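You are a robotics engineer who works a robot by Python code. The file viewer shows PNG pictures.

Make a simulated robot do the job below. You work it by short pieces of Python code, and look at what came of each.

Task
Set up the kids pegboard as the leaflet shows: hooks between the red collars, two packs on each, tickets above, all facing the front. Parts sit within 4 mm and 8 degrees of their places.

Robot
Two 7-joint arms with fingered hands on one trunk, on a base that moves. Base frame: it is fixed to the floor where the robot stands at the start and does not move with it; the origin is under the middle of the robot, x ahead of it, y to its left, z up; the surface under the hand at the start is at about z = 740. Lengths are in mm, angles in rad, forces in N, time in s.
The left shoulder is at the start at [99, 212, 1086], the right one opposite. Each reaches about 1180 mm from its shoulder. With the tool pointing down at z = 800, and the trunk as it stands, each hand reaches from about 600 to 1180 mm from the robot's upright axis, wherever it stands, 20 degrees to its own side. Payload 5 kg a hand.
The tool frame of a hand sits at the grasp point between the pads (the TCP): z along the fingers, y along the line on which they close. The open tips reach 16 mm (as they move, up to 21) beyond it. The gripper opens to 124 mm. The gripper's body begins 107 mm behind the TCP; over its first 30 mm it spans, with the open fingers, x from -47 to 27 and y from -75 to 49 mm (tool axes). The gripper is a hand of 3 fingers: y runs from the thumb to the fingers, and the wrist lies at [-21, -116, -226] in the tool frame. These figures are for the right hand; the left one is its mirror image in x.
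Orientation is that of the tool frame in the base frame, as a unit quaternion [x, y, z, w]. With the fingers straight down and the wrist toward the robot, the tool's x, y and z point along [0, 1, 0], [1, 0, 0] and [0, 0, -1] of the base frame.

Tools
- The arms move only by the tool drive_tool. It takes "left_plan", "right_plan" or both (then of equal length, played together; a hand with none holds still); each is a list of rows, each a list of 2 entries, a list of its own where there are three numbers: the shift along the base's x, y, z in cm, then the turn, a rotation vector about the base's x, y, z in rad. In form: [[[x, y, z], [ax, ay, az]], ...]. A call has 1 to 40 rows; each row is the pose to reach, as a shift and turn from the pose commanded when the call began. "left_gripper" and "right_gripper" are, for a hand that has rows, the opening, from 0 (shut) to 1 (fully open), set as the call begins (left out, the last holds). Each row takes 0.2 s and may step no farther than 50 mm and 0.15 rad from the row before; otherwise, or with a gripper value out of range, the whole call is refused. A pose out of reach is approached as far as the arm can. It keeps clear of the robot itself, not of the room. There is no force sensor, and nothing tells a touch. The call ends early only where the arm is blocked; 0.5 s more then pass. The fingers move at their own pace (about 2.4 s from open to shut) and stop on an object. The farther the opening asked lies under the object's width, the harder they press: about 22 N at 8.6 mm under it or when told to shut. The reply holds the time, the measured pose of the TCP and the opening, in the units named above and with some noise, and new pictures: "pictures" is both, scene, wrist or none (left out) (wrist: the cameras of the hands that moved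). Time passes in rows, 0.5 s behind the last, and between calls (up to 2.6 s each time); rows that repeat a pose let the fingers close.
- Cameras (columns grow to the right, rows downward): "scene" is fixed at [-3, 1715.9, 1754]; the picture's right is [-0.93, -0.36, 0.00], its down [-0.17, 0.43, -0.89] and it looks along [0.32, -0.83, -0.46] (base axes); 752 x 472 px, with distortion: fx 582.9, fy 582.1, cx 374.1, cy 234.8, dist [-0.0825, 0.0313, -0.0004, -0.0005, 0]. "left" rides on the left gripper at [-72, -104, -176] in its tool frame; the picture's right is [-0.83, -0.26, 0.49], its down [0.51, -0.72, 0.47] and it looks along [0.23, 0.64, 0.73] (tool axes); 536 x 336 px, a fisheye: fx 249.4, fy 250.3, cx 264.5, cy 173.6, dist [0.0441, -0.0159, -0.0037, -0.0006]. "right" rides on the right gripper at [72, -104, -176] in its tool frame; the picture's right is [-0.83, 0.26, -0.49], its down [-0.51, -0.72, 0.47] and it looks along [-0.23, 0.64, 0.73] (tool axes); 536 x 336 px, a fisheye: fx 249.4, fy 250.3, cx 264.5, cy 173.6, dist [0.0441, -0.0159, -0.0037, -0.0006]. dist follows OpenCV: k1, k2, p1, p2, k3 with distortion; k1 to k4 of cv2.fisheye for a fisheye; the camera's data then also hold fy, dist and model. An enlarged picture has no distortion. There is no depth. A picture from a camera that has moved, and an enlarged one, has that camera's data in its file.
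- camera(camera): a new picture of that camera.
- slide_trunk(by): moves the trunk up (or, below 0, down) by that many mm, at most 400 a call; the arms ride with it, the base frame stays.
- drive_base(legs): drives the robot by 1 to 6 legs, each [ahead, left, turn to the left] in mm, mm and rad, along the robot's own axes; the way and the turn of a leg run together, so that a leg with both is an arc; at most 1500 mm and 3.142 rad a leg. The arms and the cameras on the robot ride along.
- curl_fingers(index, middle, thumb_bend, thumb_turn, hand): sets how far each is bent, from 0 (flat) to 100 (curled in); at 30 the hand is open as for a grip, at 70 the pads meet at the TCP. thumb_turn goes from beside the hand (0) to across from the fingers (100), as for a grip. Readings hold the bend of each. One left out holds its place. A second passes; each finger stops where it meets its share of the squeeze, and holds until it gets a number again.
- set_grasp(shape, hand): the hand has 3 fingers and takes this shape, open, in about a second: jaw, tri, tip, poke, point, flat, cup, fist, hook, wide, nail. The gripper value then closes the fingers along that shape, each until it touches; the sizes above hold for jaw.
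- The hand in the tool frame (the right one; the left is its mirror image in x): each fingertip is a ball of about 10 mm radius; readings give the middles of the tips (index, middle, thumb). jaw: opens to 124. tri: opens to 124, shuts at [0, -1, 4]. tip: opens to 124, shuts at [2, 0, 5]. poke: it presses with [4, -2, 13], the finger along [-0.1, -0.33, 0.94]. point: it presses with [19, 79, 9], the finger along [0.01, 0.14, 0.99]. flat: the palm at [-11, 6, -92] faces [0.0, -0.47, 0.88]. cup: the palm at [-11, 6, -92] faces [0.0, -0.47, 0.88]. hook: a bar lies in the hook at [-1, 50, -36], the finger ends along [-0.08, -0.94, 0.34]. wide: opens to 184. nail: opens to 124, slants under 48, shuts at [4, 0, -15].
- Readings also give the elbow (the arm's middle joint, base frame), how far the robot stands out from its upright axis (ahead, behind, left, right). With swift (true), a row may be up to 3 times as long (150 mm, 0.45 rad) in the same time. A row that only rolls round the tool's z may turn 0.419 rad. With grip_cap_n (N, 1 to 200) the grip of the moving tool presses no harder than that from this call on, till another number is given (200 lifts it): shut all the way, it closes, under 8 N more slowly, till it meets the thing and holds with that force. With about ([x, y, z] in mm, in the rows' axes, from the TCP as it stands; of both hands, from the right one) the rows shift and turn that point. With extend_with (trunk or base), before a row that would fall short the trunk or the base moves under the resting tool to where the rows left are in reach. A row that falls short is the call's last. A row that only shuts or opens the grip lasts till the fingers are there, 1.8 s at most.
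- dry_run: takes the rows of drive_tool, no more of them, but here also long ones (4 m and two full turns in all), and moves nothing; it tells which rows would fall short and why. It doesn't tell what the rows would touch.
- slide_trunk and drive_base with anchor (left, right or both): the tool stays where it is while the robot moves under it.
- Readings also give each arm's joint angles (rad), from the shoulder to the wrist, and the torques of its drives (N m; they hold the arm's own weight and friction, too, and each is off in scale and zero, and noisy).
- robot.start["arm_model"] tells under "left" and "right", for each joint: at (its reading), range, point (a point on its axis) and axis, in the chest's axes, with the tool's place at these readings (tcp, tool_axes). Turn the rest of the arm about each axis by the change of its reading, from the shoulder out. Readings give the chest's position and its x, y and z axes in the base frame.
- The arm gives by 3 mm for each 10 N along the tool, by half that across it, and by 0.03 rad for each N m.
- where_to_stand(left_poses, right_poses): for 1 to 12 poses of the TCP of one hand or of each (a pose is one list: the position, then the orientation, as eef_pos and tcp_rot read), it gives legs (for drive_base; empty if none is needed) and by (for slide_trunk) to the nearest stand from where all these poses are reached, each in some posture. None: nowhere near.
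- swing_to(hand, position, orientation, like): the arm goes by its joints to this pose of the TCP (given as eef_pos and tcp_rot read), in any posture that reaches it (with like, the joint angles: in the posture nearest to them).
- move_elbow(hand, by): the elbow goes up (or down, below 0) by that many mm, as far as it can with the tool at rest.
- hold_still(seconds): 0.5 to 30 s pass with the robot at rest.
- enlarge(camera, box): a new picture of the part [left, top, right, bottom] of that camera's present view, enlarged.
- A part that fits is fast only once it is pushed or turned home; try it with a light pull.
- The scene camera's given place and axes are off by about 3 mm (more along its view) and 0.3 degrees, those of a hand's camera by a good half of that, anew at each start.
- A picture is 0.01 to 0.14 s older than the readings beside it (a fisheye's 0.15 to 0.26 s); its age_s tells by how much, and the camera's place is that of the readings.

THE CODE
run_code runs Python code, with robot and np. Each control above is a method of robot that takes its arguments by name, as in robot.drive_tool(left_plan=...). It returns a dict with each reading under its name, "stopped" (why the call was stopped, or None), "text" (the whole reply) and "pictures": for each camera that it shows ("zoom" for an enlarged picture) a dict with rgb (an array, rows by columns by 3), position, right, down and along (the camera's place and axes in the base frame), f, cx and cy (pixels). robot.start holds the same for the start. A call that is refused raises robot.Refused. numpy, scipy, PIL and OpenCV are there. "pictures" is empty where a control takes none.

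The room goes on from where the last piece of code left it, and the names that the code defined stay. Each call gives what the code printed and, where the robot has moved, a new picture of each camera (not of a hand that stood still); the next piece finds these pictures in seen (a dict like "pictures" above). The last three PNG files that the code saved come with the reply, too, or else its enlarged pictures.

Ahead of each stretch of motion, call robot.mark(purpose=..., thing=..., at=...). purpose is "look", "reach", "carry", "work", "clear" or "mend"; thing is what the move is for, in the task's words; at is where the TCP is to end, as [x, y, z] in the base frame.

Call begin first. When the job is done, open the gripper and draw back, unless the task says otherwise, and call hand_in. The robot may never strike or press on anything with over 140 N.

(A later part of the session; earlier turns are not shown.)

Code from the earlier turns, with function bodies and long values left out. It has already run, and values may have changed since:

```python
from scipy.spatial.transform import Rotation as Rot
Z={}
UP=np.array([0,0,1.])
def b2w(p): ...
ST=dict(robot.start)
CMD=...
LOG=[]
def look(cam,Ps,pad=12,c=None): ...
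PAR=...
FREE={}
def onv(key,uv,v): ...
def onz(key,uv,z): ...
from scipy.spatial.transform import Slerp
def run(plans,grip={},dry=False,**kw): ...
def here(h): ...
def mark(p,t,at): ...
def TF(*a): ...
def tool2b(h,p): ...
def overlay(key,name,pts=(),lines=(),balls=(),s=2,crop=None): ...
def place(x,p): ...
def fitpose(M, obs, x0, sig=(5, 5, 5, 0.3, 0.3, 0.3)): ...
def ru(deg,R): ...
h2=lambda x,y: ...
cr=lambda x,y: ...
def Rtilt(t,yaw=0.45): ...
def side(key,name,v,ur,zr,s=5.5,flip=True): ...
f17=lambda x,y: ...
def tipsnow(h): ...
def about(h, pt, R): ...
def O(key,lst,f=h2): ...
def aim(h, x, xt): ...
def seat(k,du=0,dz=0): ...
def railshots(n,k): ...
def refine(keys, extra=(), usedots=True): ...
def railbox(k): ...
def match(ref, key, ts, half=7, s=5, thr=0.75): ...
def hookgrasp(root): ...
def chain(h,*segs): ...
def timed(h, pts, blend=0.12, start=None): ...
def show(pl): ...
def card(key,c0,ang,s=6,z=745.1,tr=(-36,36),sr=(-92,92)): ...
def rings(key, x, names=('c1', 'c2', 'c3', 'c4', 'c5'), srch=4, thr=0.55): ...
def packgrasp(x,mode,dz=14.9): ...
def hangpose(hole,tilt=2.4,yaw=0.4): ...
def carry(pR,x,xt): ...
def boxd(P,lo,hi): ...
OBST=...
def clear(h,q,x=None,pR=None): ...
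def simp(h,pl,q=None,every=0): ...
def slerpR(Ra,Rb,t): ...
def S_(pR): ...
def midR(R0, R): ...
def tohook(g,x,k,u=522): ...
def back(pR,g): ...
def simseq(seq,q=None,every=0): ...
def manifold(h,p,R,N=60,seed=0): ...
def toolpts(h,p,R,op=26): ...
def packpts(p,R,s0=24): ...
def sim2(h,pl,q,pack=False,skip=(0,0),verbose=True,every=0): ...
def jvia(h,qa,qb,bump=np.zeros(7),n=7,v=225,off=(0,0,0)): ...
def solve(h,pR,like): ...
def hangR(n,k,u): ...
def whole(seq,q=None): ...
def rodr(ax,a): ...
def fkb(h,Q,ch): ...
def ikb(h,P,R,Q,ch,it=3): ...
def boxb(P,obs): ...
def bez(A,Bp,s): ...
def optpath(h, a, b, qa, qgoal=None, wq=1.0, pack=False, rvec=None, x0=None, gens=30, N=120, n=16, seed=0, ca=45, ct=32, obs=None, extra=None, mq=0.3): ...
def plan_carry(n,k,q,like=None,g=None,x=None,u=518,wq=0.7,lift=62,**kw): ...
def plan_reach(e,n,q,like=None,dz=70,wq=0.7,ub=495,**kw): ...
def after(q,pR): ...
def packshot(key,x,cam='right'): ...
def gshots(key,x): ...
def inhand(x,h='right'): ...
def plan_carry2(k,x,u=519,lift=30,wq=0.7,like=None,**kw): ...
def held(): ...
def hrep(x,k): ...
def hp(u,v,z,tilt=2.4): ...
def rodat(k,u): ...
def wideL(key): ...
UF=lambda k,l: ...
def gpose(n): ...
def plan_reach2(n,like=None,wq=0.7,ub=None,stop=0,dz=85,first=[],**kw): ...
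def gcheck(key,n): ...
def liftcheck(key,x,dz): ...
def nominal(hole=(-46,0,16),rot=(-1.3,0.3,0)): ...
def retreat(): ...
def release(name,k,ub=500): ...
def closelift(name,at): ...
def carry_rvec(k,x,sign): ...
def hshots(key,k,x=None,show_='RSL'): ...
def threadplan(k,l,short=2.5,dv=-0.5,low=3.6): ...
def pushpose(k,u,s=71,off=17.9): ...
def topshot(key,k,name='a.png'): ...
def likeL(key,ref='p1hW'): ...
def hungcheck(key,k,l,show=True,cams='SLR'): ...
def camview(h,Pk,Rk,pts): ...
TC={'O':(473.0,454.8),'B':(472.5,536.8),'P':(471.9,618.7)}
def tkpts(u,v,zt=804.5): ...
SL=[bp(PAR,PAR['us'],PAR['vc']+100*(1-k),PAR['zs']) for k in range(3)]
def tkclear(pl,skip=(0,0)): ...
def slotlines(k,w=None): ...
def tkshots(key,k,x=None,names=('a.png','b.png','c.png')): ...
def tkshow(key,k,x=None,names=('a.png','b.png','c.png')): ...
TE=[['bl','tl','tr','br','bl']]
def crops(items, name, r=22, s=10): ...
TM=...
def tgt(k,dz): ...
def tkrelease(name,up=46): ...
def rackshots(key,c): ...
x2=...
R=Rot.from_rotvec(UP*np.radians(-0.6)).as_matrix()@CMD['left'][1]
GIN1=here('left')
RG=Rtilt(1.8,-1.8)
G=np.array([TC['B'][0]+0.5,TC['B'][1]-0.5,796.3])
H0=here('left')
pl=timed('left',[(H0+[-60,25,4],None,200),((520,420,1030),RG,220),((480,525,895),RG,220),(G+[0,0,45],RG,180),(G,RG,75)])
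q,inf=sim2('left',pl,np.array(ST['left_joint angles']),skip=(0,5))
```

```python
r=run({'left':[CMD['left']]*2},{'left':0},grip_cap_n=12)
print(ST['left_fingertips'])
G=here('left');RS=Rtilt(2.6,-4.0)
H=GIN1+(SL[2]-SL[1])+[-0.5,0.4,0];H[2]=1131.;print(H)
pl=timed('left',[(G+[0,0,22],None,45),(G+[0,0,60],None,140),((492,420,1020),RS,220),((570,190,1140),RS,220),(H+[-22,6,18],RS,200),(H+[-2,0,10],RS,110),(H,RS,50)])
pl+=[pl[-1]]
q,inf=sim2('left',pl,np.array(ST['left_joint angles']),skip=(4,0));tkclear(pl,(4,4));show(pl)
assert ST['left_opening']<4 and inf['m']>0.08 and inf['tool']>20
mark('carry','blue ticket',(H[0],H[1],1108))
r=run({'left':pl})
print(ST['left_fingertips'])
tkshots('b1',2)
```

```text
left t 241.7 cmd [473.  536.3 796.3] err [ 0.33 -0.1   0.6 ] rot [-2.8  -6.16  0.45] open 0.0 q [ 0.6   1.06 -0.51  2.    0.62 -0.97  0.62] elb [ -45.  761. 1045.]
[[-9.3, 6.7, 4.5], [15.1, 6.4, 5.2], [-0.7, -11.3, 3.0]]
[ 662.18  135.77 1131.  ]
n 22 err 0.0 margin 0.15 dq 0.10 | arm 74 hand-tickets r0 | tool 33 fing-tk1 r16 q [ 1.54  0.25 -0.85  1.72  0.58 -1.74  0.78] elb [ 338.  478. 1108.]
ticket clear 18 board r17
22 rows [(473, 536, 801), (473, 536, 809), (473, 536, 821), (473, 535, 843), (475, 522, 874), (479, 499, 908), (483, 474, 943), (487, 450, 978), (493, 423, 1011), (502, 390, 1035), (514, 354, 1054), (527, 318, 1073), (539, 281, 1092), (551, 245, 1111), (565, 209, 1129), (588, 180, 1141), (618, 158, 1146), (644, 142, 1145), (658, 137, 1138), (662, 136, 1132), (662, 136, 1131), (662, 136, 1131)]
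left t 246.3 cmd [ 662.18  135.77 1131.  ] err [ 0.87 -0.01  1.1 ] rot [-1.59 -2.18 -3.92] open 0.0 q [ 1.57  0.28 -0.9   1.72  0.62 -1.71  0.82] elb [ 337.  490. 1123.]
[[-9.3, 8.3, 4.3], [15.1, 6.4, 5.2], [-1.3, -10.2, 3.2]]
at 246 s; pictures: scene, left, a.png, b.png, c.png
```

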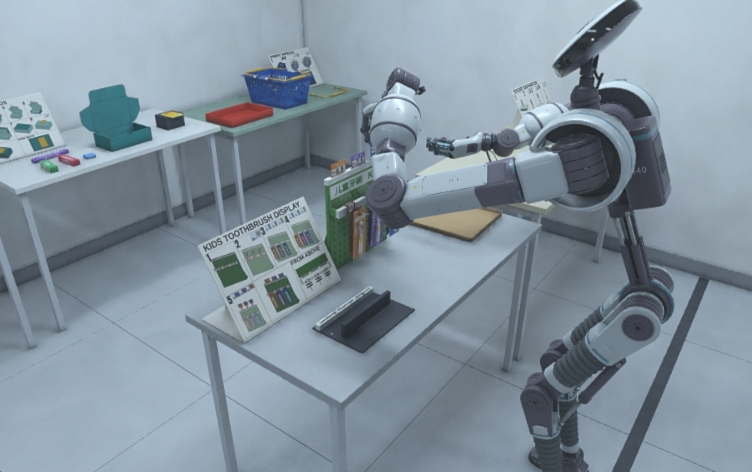

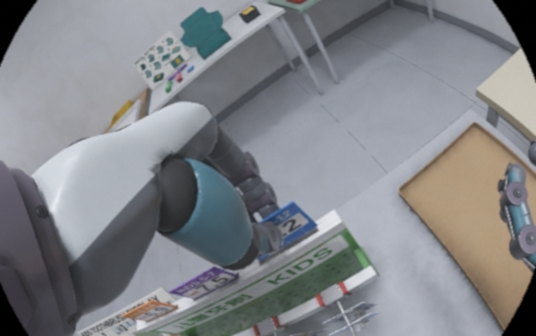

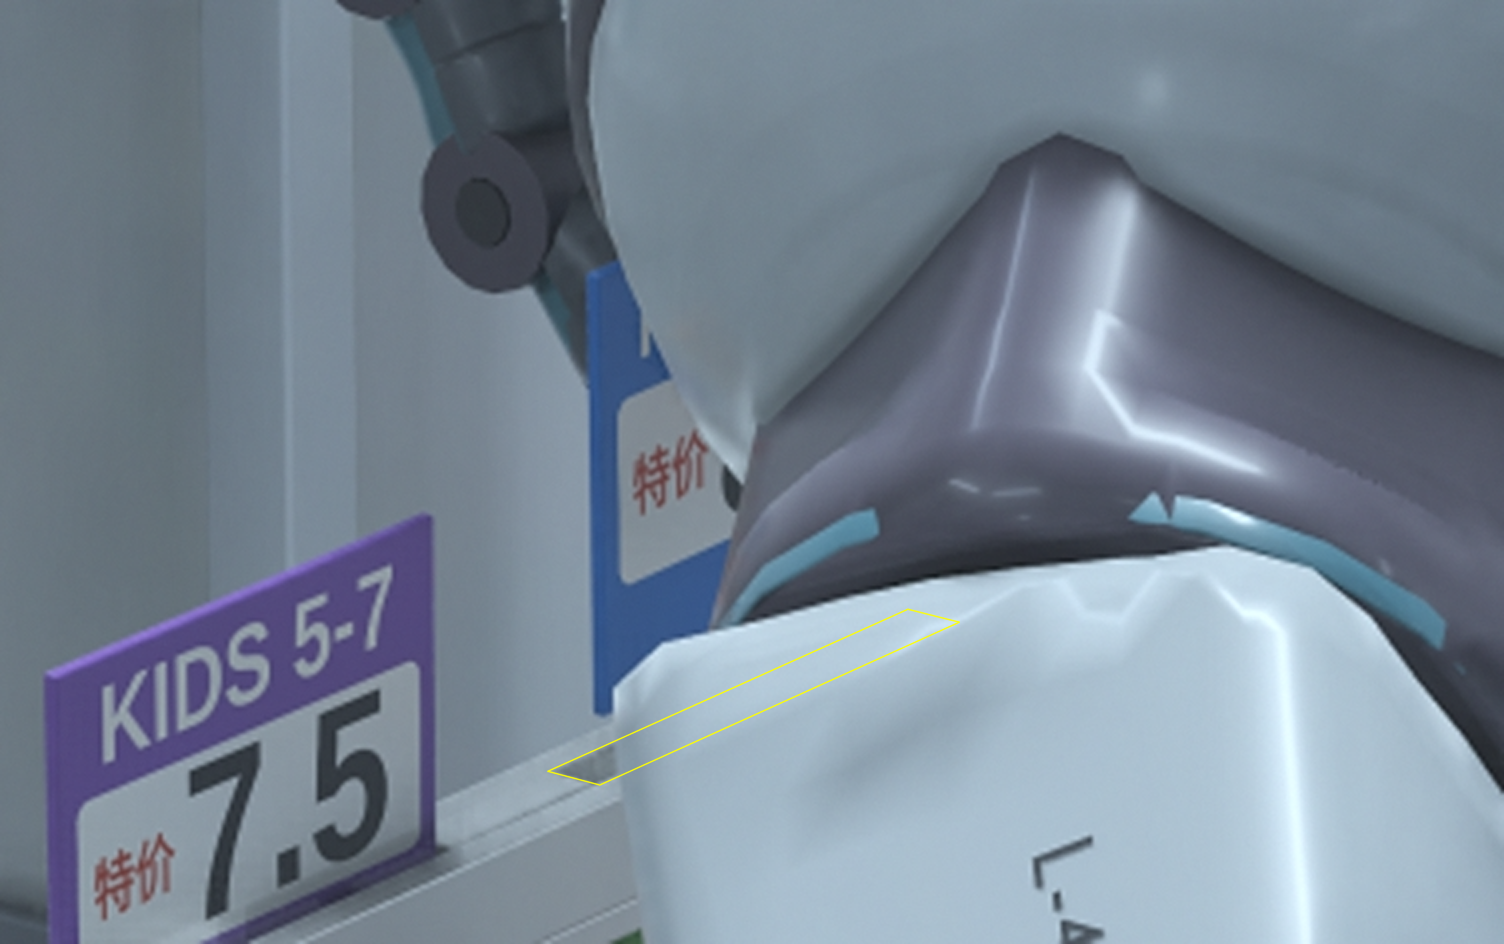

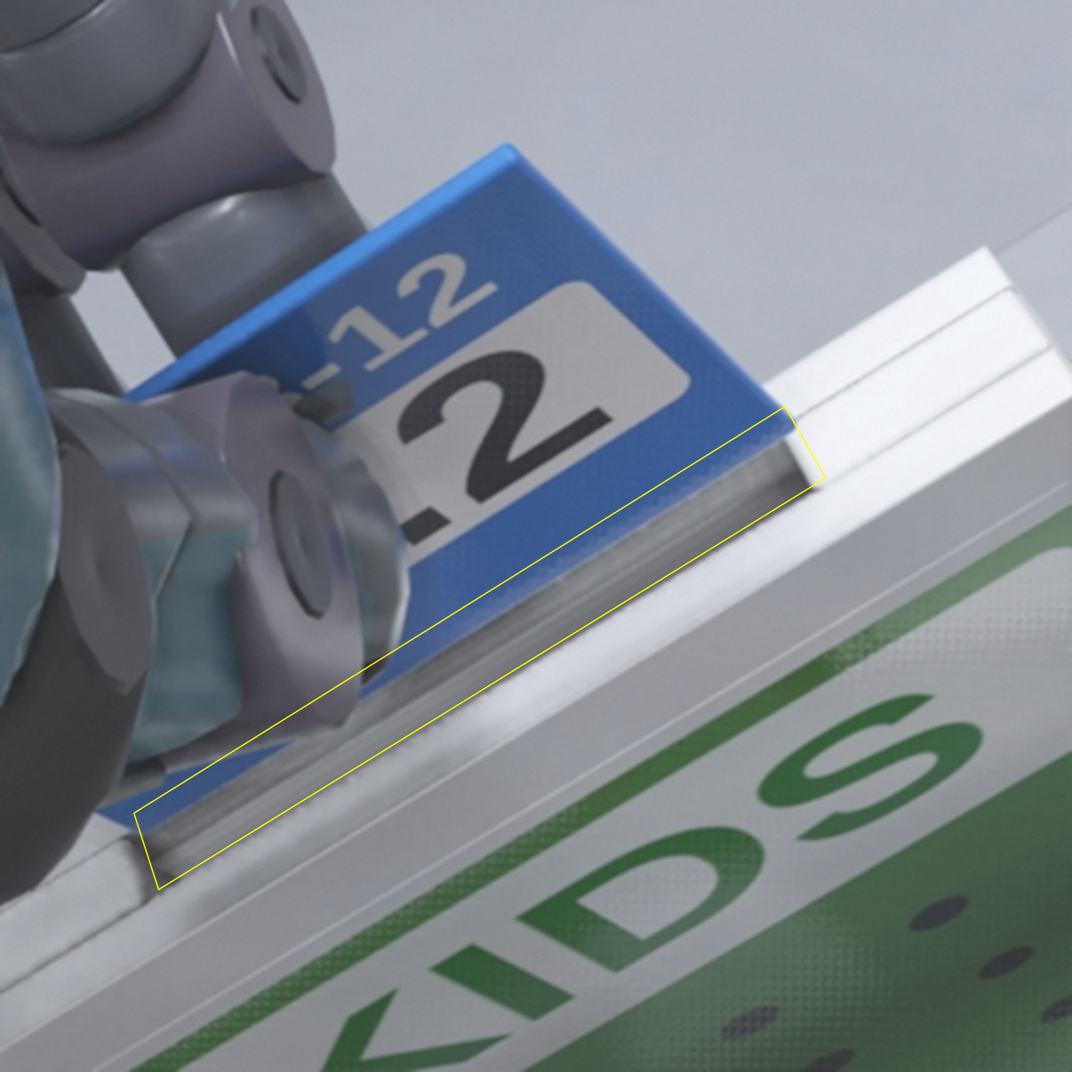

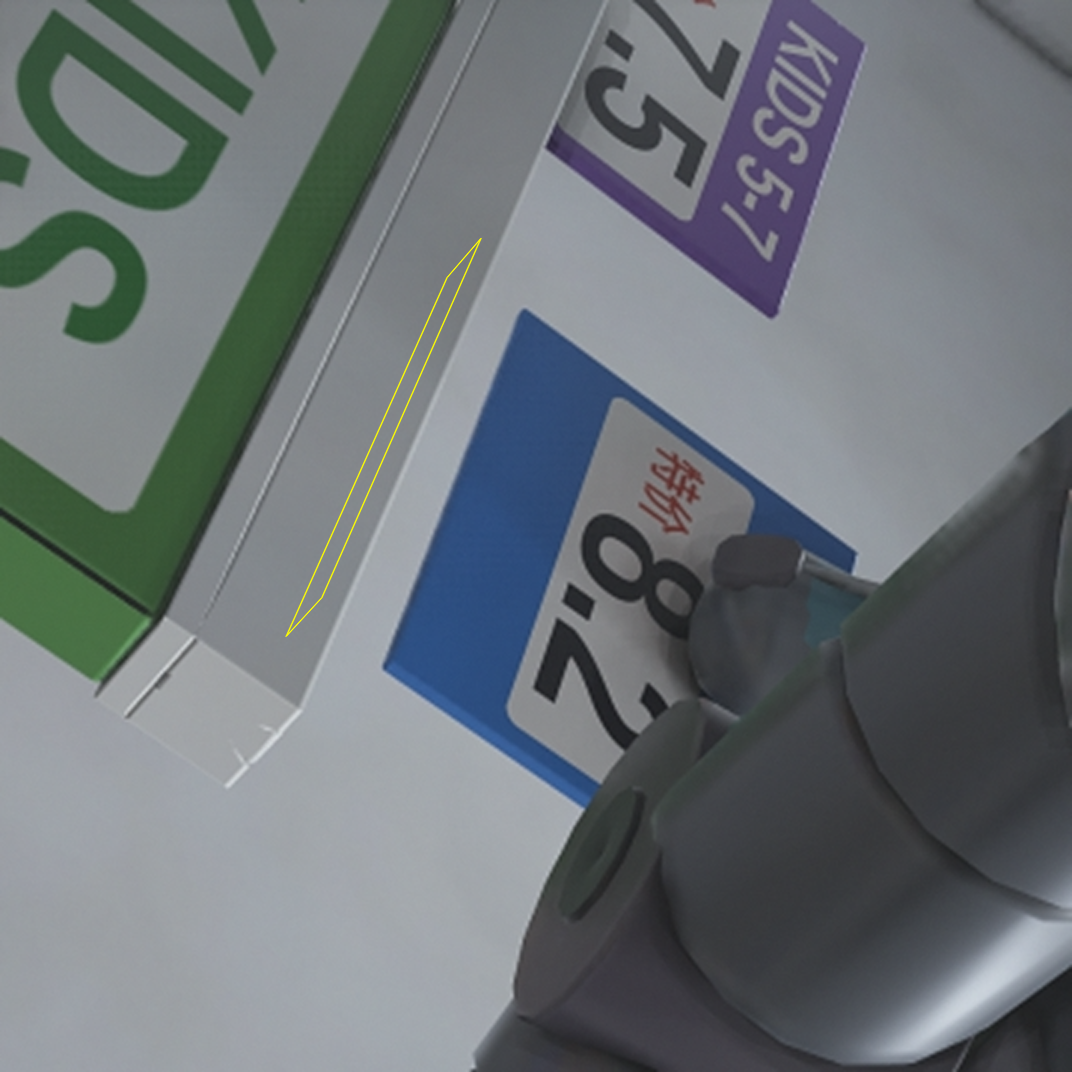

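```python
crops([('b1L',(128,836)),('b1L',(815,488)),('b1L',(148,899)),('b1L',(520,159)),('b1L',(798,428)),('b1L',(140,833)),('b1S',(598,274)),('b1S',(603,717)),('b1S',(597,786)),('b1R',(524,308)),('b1R',(388,660)),('b1R',(857,553))],'a.png',r=18)
```

```text
at 246 s; pictures: a.png
```

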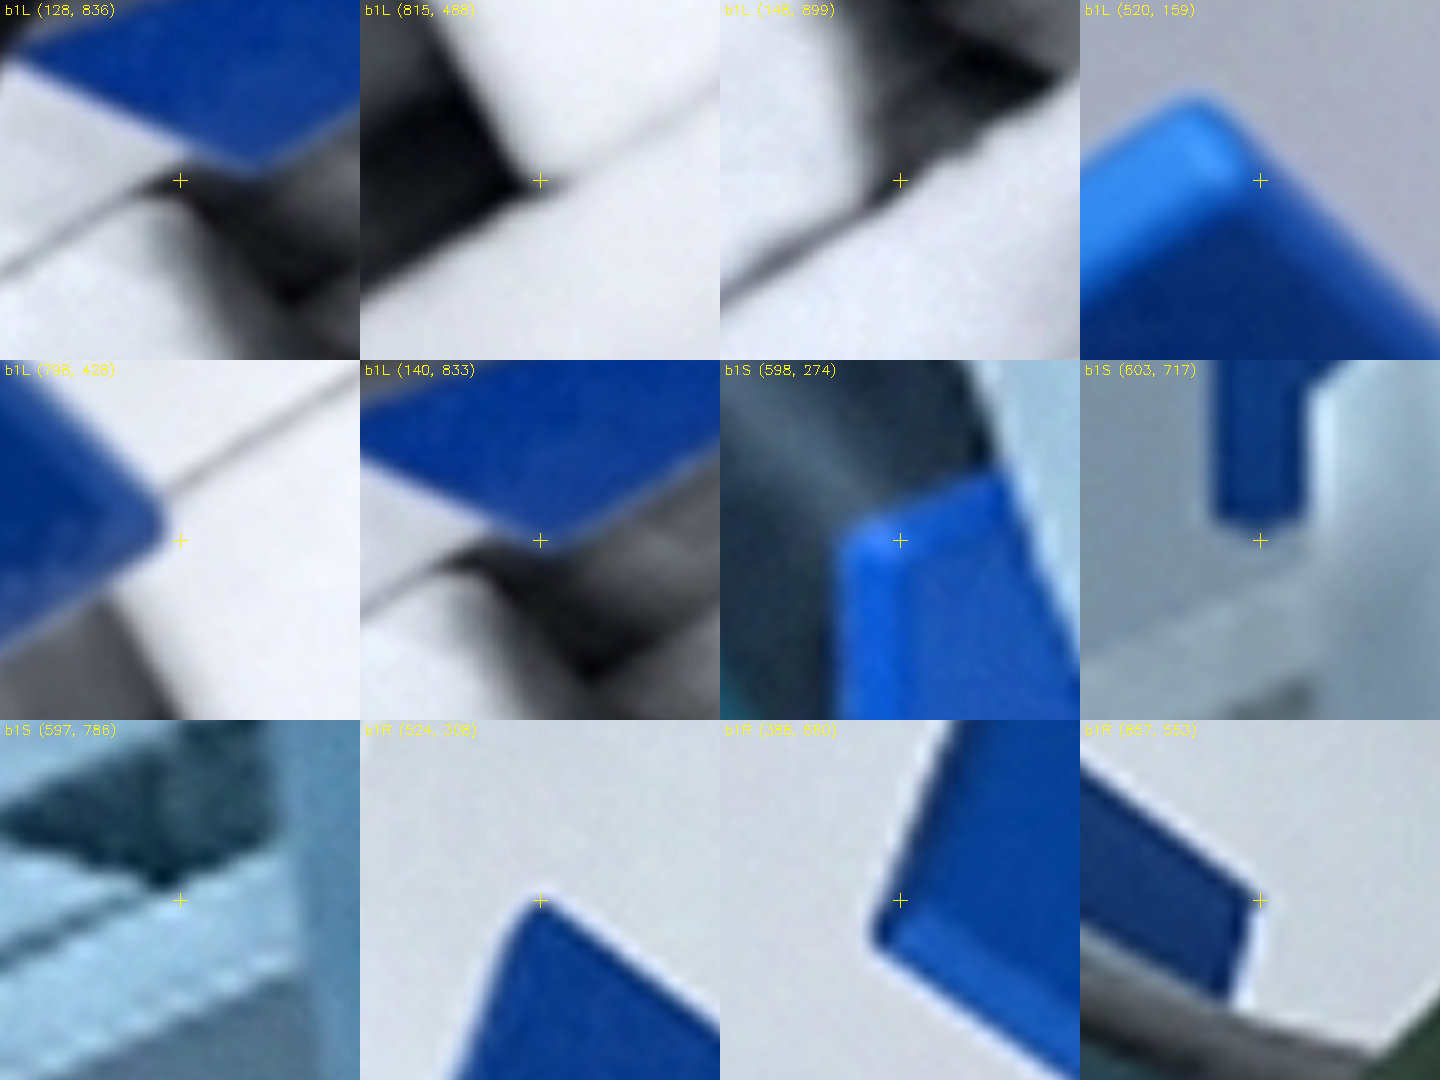

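```python
refine('b1L',[('b1L',('f','s2'+n),h2(*uv)) for n,uv in [('lb',(125,837)),('rf',(814,489)),('lf',(146,902))]],usedots=False)
print(onz('b1S',h2(593,785),PAR['zs']),FREE['s2lf'])
FREE['ptl']=onv('b1S',h2(56,677),272.9);FREE['ptr']=onv('b1S',h2(432,516),202.9);print(FREE['ptl'],FREE['ptr'])
Z['b1B']=look('right',[[655,398,780],[655,78,780],[655,78,1080],[655,398,1080]],4)
refine(['b1B'],[('b1R',('f','ptl'),h2(867,44)),('b1R',('f','ptr'),h2(779,311))])
obS=O('b1S',[('tl',(598,275)),('bl',(604,717))])
obL=O('b1L',[('tr',(519,160)),('br',(796,428)),('bl',(141,836))])
obR=O('b1R',[('bl',(524,307)),('br',(389,660)),('tl',(857,552))])
x=fitpose(TM,obS+obL,[662,138,1086,0,0,0]);x=fitpose(TM,obR+obL,[662,138,1086,0,0,0])
xb=fitpose(TM,obS+obL+obR,[662,138,1086,0,0,0]);print(SL[2])
tkshow('b1',2,xb)
```

```text
['b1L'] 3 corr [-1.8  -1.06  0.18] [ 0.57 -0.87  0.24] rms 0.30 [0.49 0.13 0.16]
[ 658.68  174.9  1077.95] [ 658.5   174.31 1077.95]
[ 659.76  272.9  1118.97] [ 660.6   202.9  1118.75]
['b1B'] 30 corr [ 0.44 -0.67  0.84] [-2.05  0.21 -0.61] rms 0.23 [1.08 0.02]
pos [ 661.98  134.89 1084.93] rot deg [-0.69  0.01 -0.03] sd [0.41 0.36 0.5 ] [0.52 0.6  0.54] res [0.1  0.08 0.09 0.1  0.08]
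pos [ 661.4   134.49 1086.03] rot deg [-0.97  0.22 -0.54] sd [0.35 0.32 0.32] [0.37 0.59 0.45] res [0.29 0.16 0.44 0.3  0.28 0.21]
pos [ 661.53  134.6  1085.73] rot deg [-1.13  0.15 -0.53] sd [0.31 0.3  0.34] [0.39 0.5  0.42] res [0.51 0.56 0.41 0.23 0.19 0.7  0.4  0.27]
[ 662.36  138.19 1077.95]
at 246 s; pictures: a.png, b.png, c.png
```

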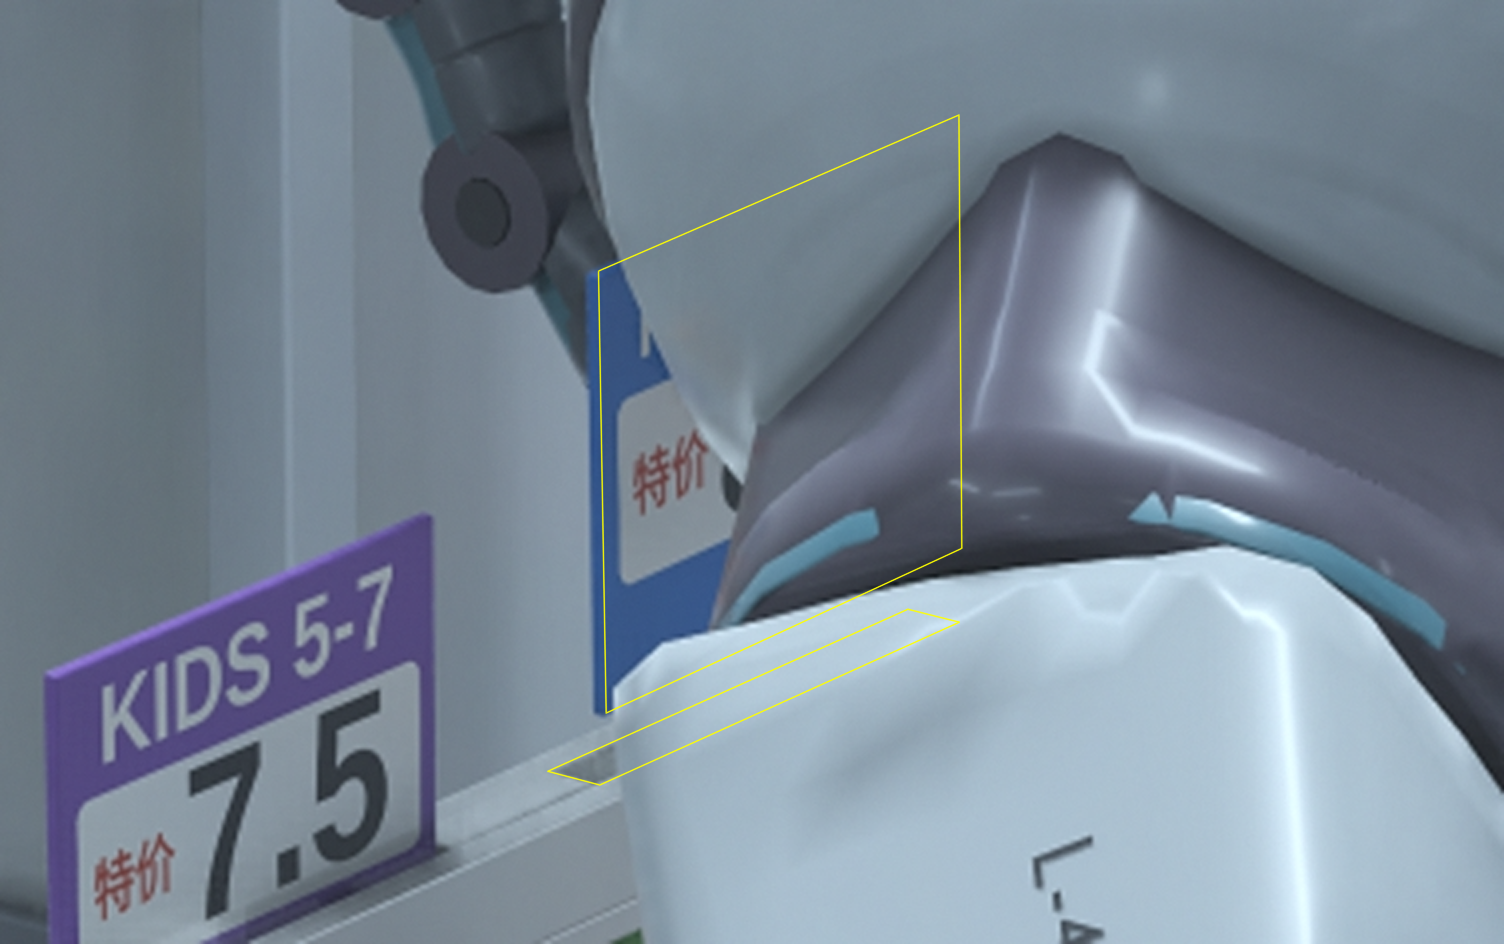

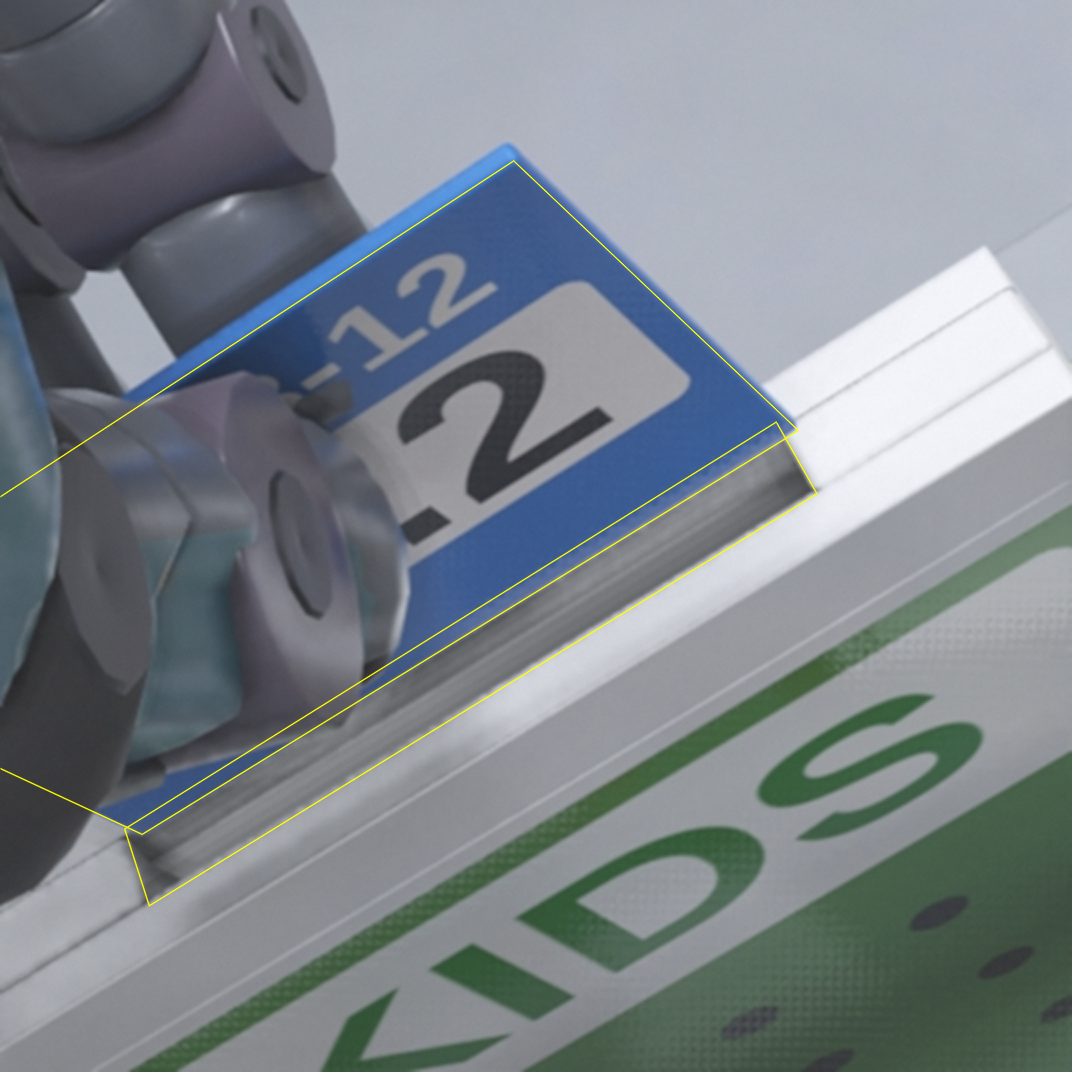

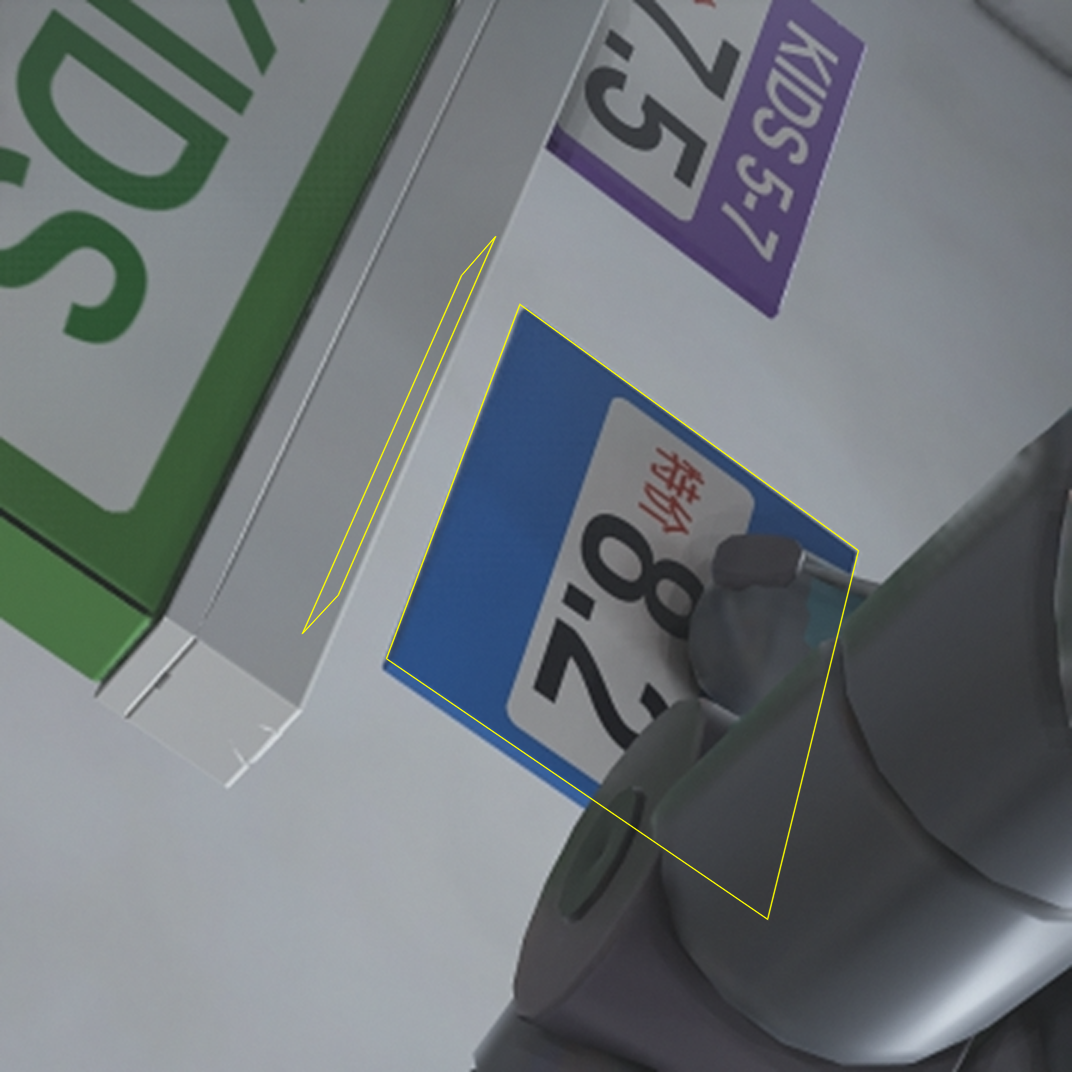

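```python
xb=np.array([661.75,134.8,1085.3,*np.radians([-0.85,0.1,-0.2])])
p,R=aim('left',xb,tgt(2,2.3));print(p,here('left'))
pl=timed('left',[(p,R,16)]);pl+=[pl[-1]]
r=run({'left':pl});print(ST['left_fingertips'])
tkshots('b2',2,tgt(2,2.3))
```

```text
[ 662.6   138.49 1125.96] [ 662.18  135.77 1131.  ]
left t 247.6 cmd [ 662.6   138.49 1125.96] err [0.41 0.27 0.74] rot [-1.97 -4.56 -4.17] open 0.0 q [ 1.56  0.28 -0.9   1.72  0.6  -1.71  0.82] elb [ 337.  495. 1121.]
[[-8.4, 8.1, 4.8], [16.6, 5.1, 4.6], [-1.3, -10.2, 3.2]]
at 248 s; pictures: scene, left, a.png, b.png, c.png
```

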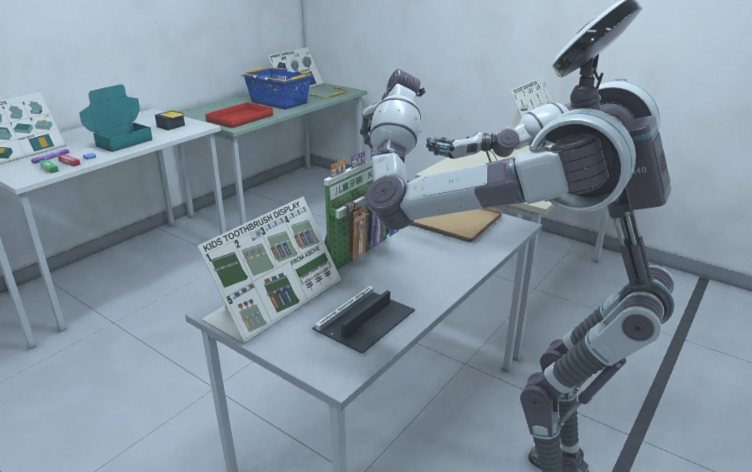

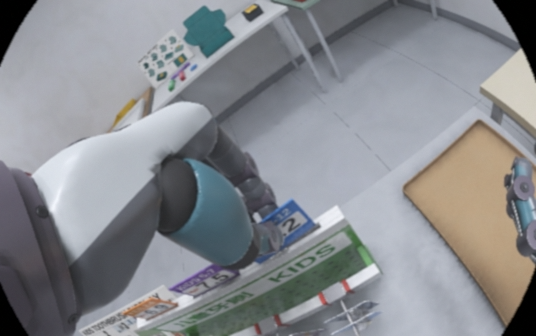

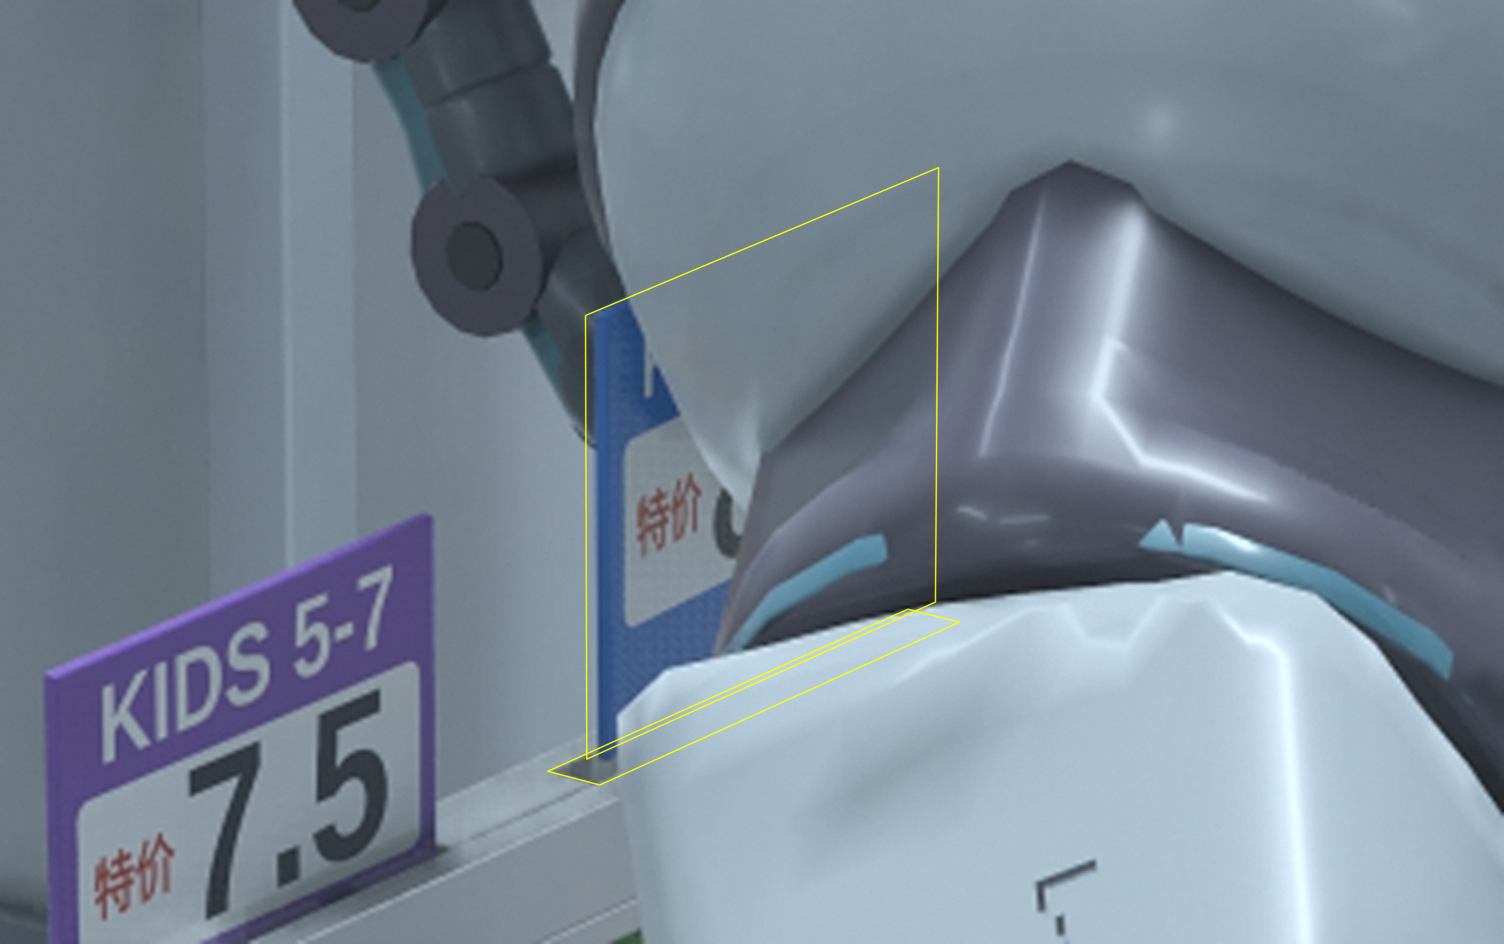

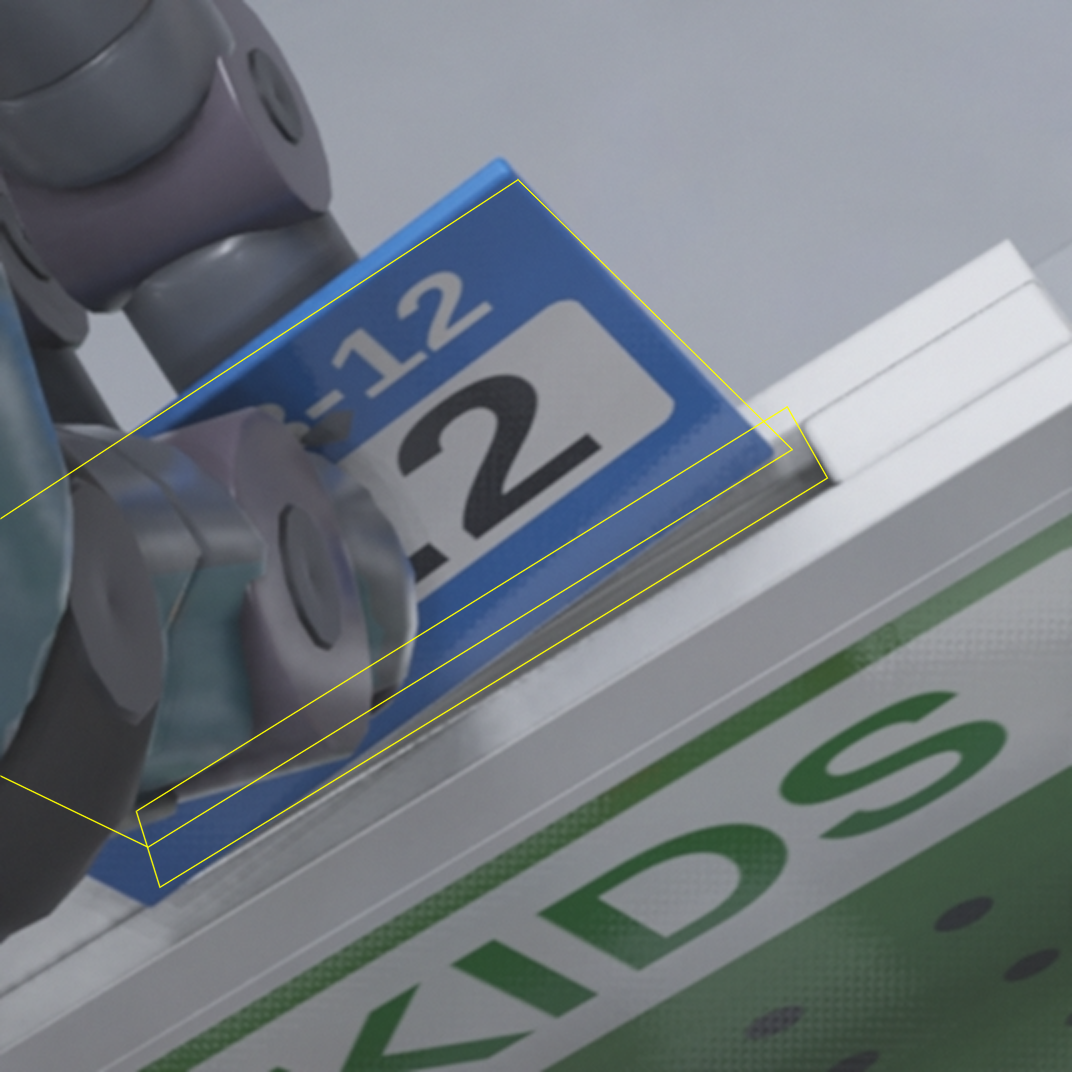

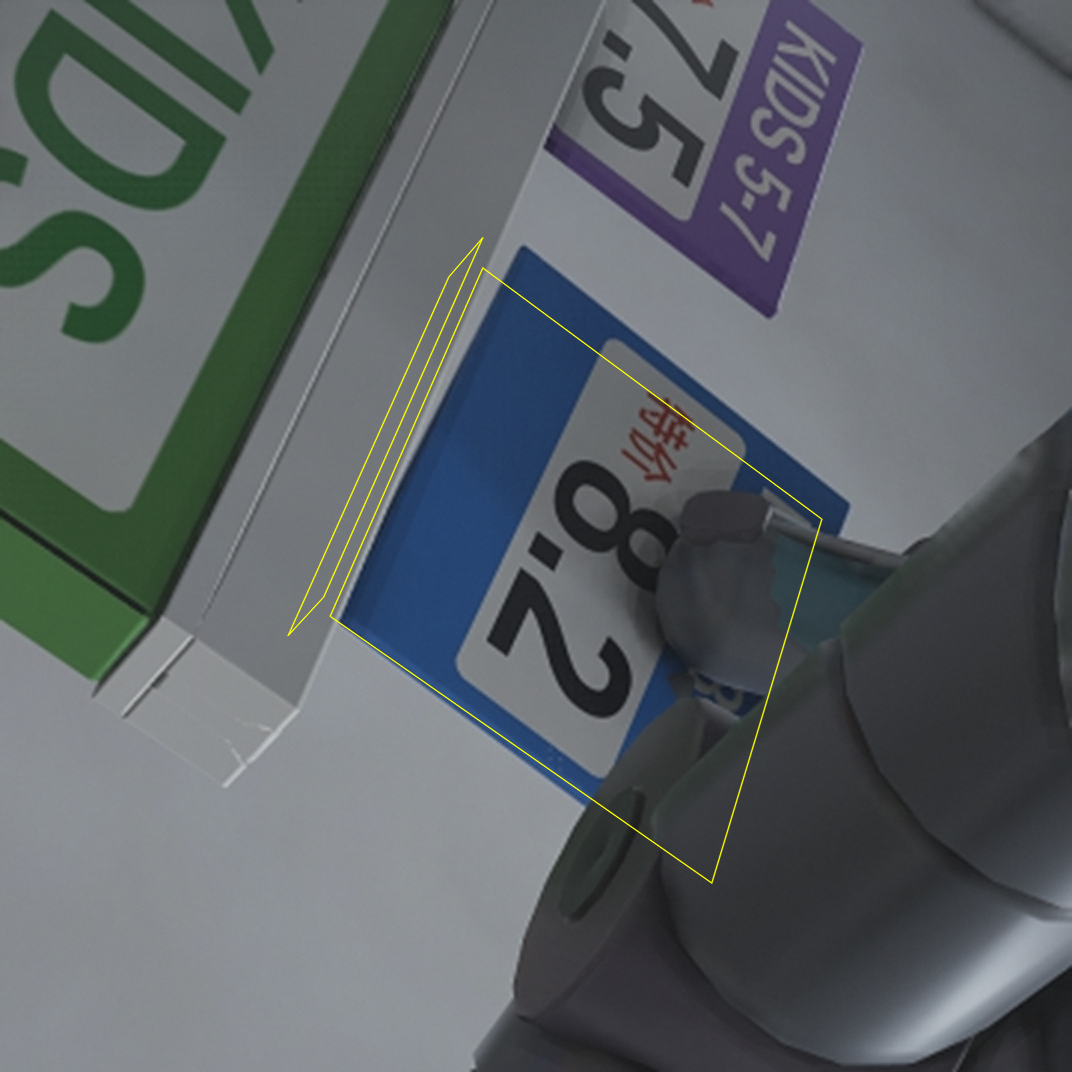

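```python
crops([('b2L',(802,423)),('b2L',(837,483)),('b2L',(511,172)),('b2L',(776,455)),('b2L',(151,907)),('b2S',(607,319)),('b2S',(609,762)),('b2R',(524,244)),('b2R',(342,616)),('b2R',(850,504)),('b2R',(864,44)),('b2R',(777,311))],'a.png',r=18)
refine('b2L',[('b2L',('f','s2'+n),h2(*uv)) for n,uv in [('rb',(801,424)),('rf',(836,484))]],usedots=False)
Z['b2B']=look('right',[[655,398,780],[655,78,780],[655,78,1080],[655,398,1080]],4)
refine(['b2B'],[('b2R',('f','ptl'),h2(864,44)),('b2R',('f','ptr'),h2(777,311))])
obS=O('b2S',[('tl',(607,319)),('bl',(609,762))])
obL=O('b2L',[('tr',(511,172)),('br',(776,455)),('bl',(151,907))])
obR=O('b2R',[('bl',(524,244)),('br',(342,616)),('tl',(850,504))])
x=fitpose(TM,obS+obL,[662,138,1081,0,0,0]);x=fitpose(TM,obR+obL,[662,138,1081,0,0,0])
xb=fitpose(TM,obS+obL+obR,[662,138,1081,0,0,0]);print(SL[2])
```

```text
['b2L'] 2 corr [-1.09  1.05  0.02] [-0.57 -0.6   0.2 ] rms 0.32 [0.44 0.12]
['b2B'] 30 corr [ 0.43 -1.16  0.91] [-1.79  0.22 -0.72] rms 0.25 [1.22 0.04]
pos [ 661.07  139.95 1080.26] rot deg [1.14 0.71 5.69] sd [0.43 0.38 0.56] [0.57 0.61 0.57] res [0.34 0.26 0.1  0.06 0.13]
pos [ 660.76  139.64 1080.92] rot deg [0.79 1.14 5.15] sd [0.36 0.36 0.36] [0.42 0.63 0.49] res [0.2  0.41 0.57 0.39 0.29 0.23]
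pos [ 660.81  139.64 1080.74] rot deg [0.72 0.93 5.26] sd [0.31 0.33 0.34] [0.42 0.52 0.44] res [0.59 0.07 0.34 0.3  0.27 0.41 0.51 0.54]
[ 662.36  138.19 1077.95]
at 248 s; pictures: a.png
```

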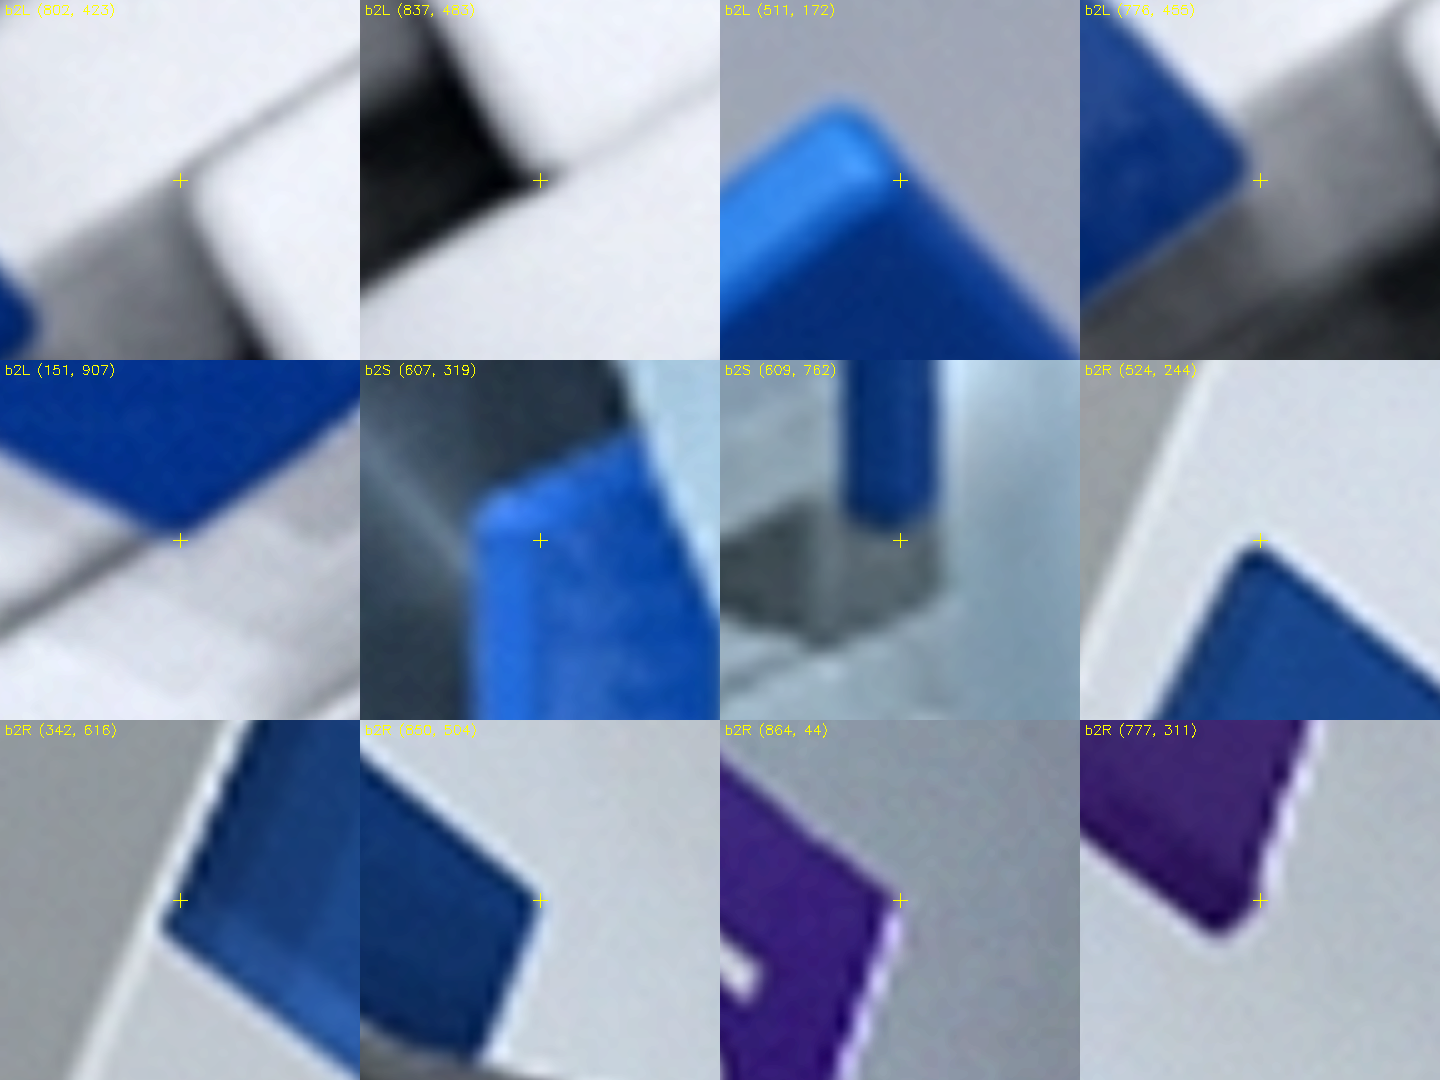

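```python
xb=np.array([660.9,139.8,1080.5,*np.radians([0.9,0.85,5.45])])
xt=tgt(2,1.6);xt[5]+=np.radians(0.5)
p,R=aim('left',xb,xt);print(p,here('left'))
p0,R0_=CMD['left'];sl=Slerp([0,1],Rot.from_matrix([R0_,R]))
pl=[(p0+(b2w(p)-p0)*s,sl(s).as_matrix()) for s in (0.35,0.8,1,1)]
r=run({'left':pl});print(ST['left_fingertips'])
tkshots('b3',2,xt)
```

```text
[ 663.19  137.49 1125.05] [ 662.6   138.49 1125.96]
left t 248.5 cmd [ 663.19  137.49 1125.05] err [ 0.23 -0.16  0.55] rot [-2.95 -5.38  0.94] open 0.0 q [ 1.55  0.3  -0.89  1.73  0.63 -1.66  0.76] elb [ 334.  497. 1116.]
[[-8.6, 7.6, 4.9], [14.6, 4.8, 4.8], [-1.3, -10.2, 3.2]]
at 248 s; pictures: scene, left, a.png, b.png, c.png
```

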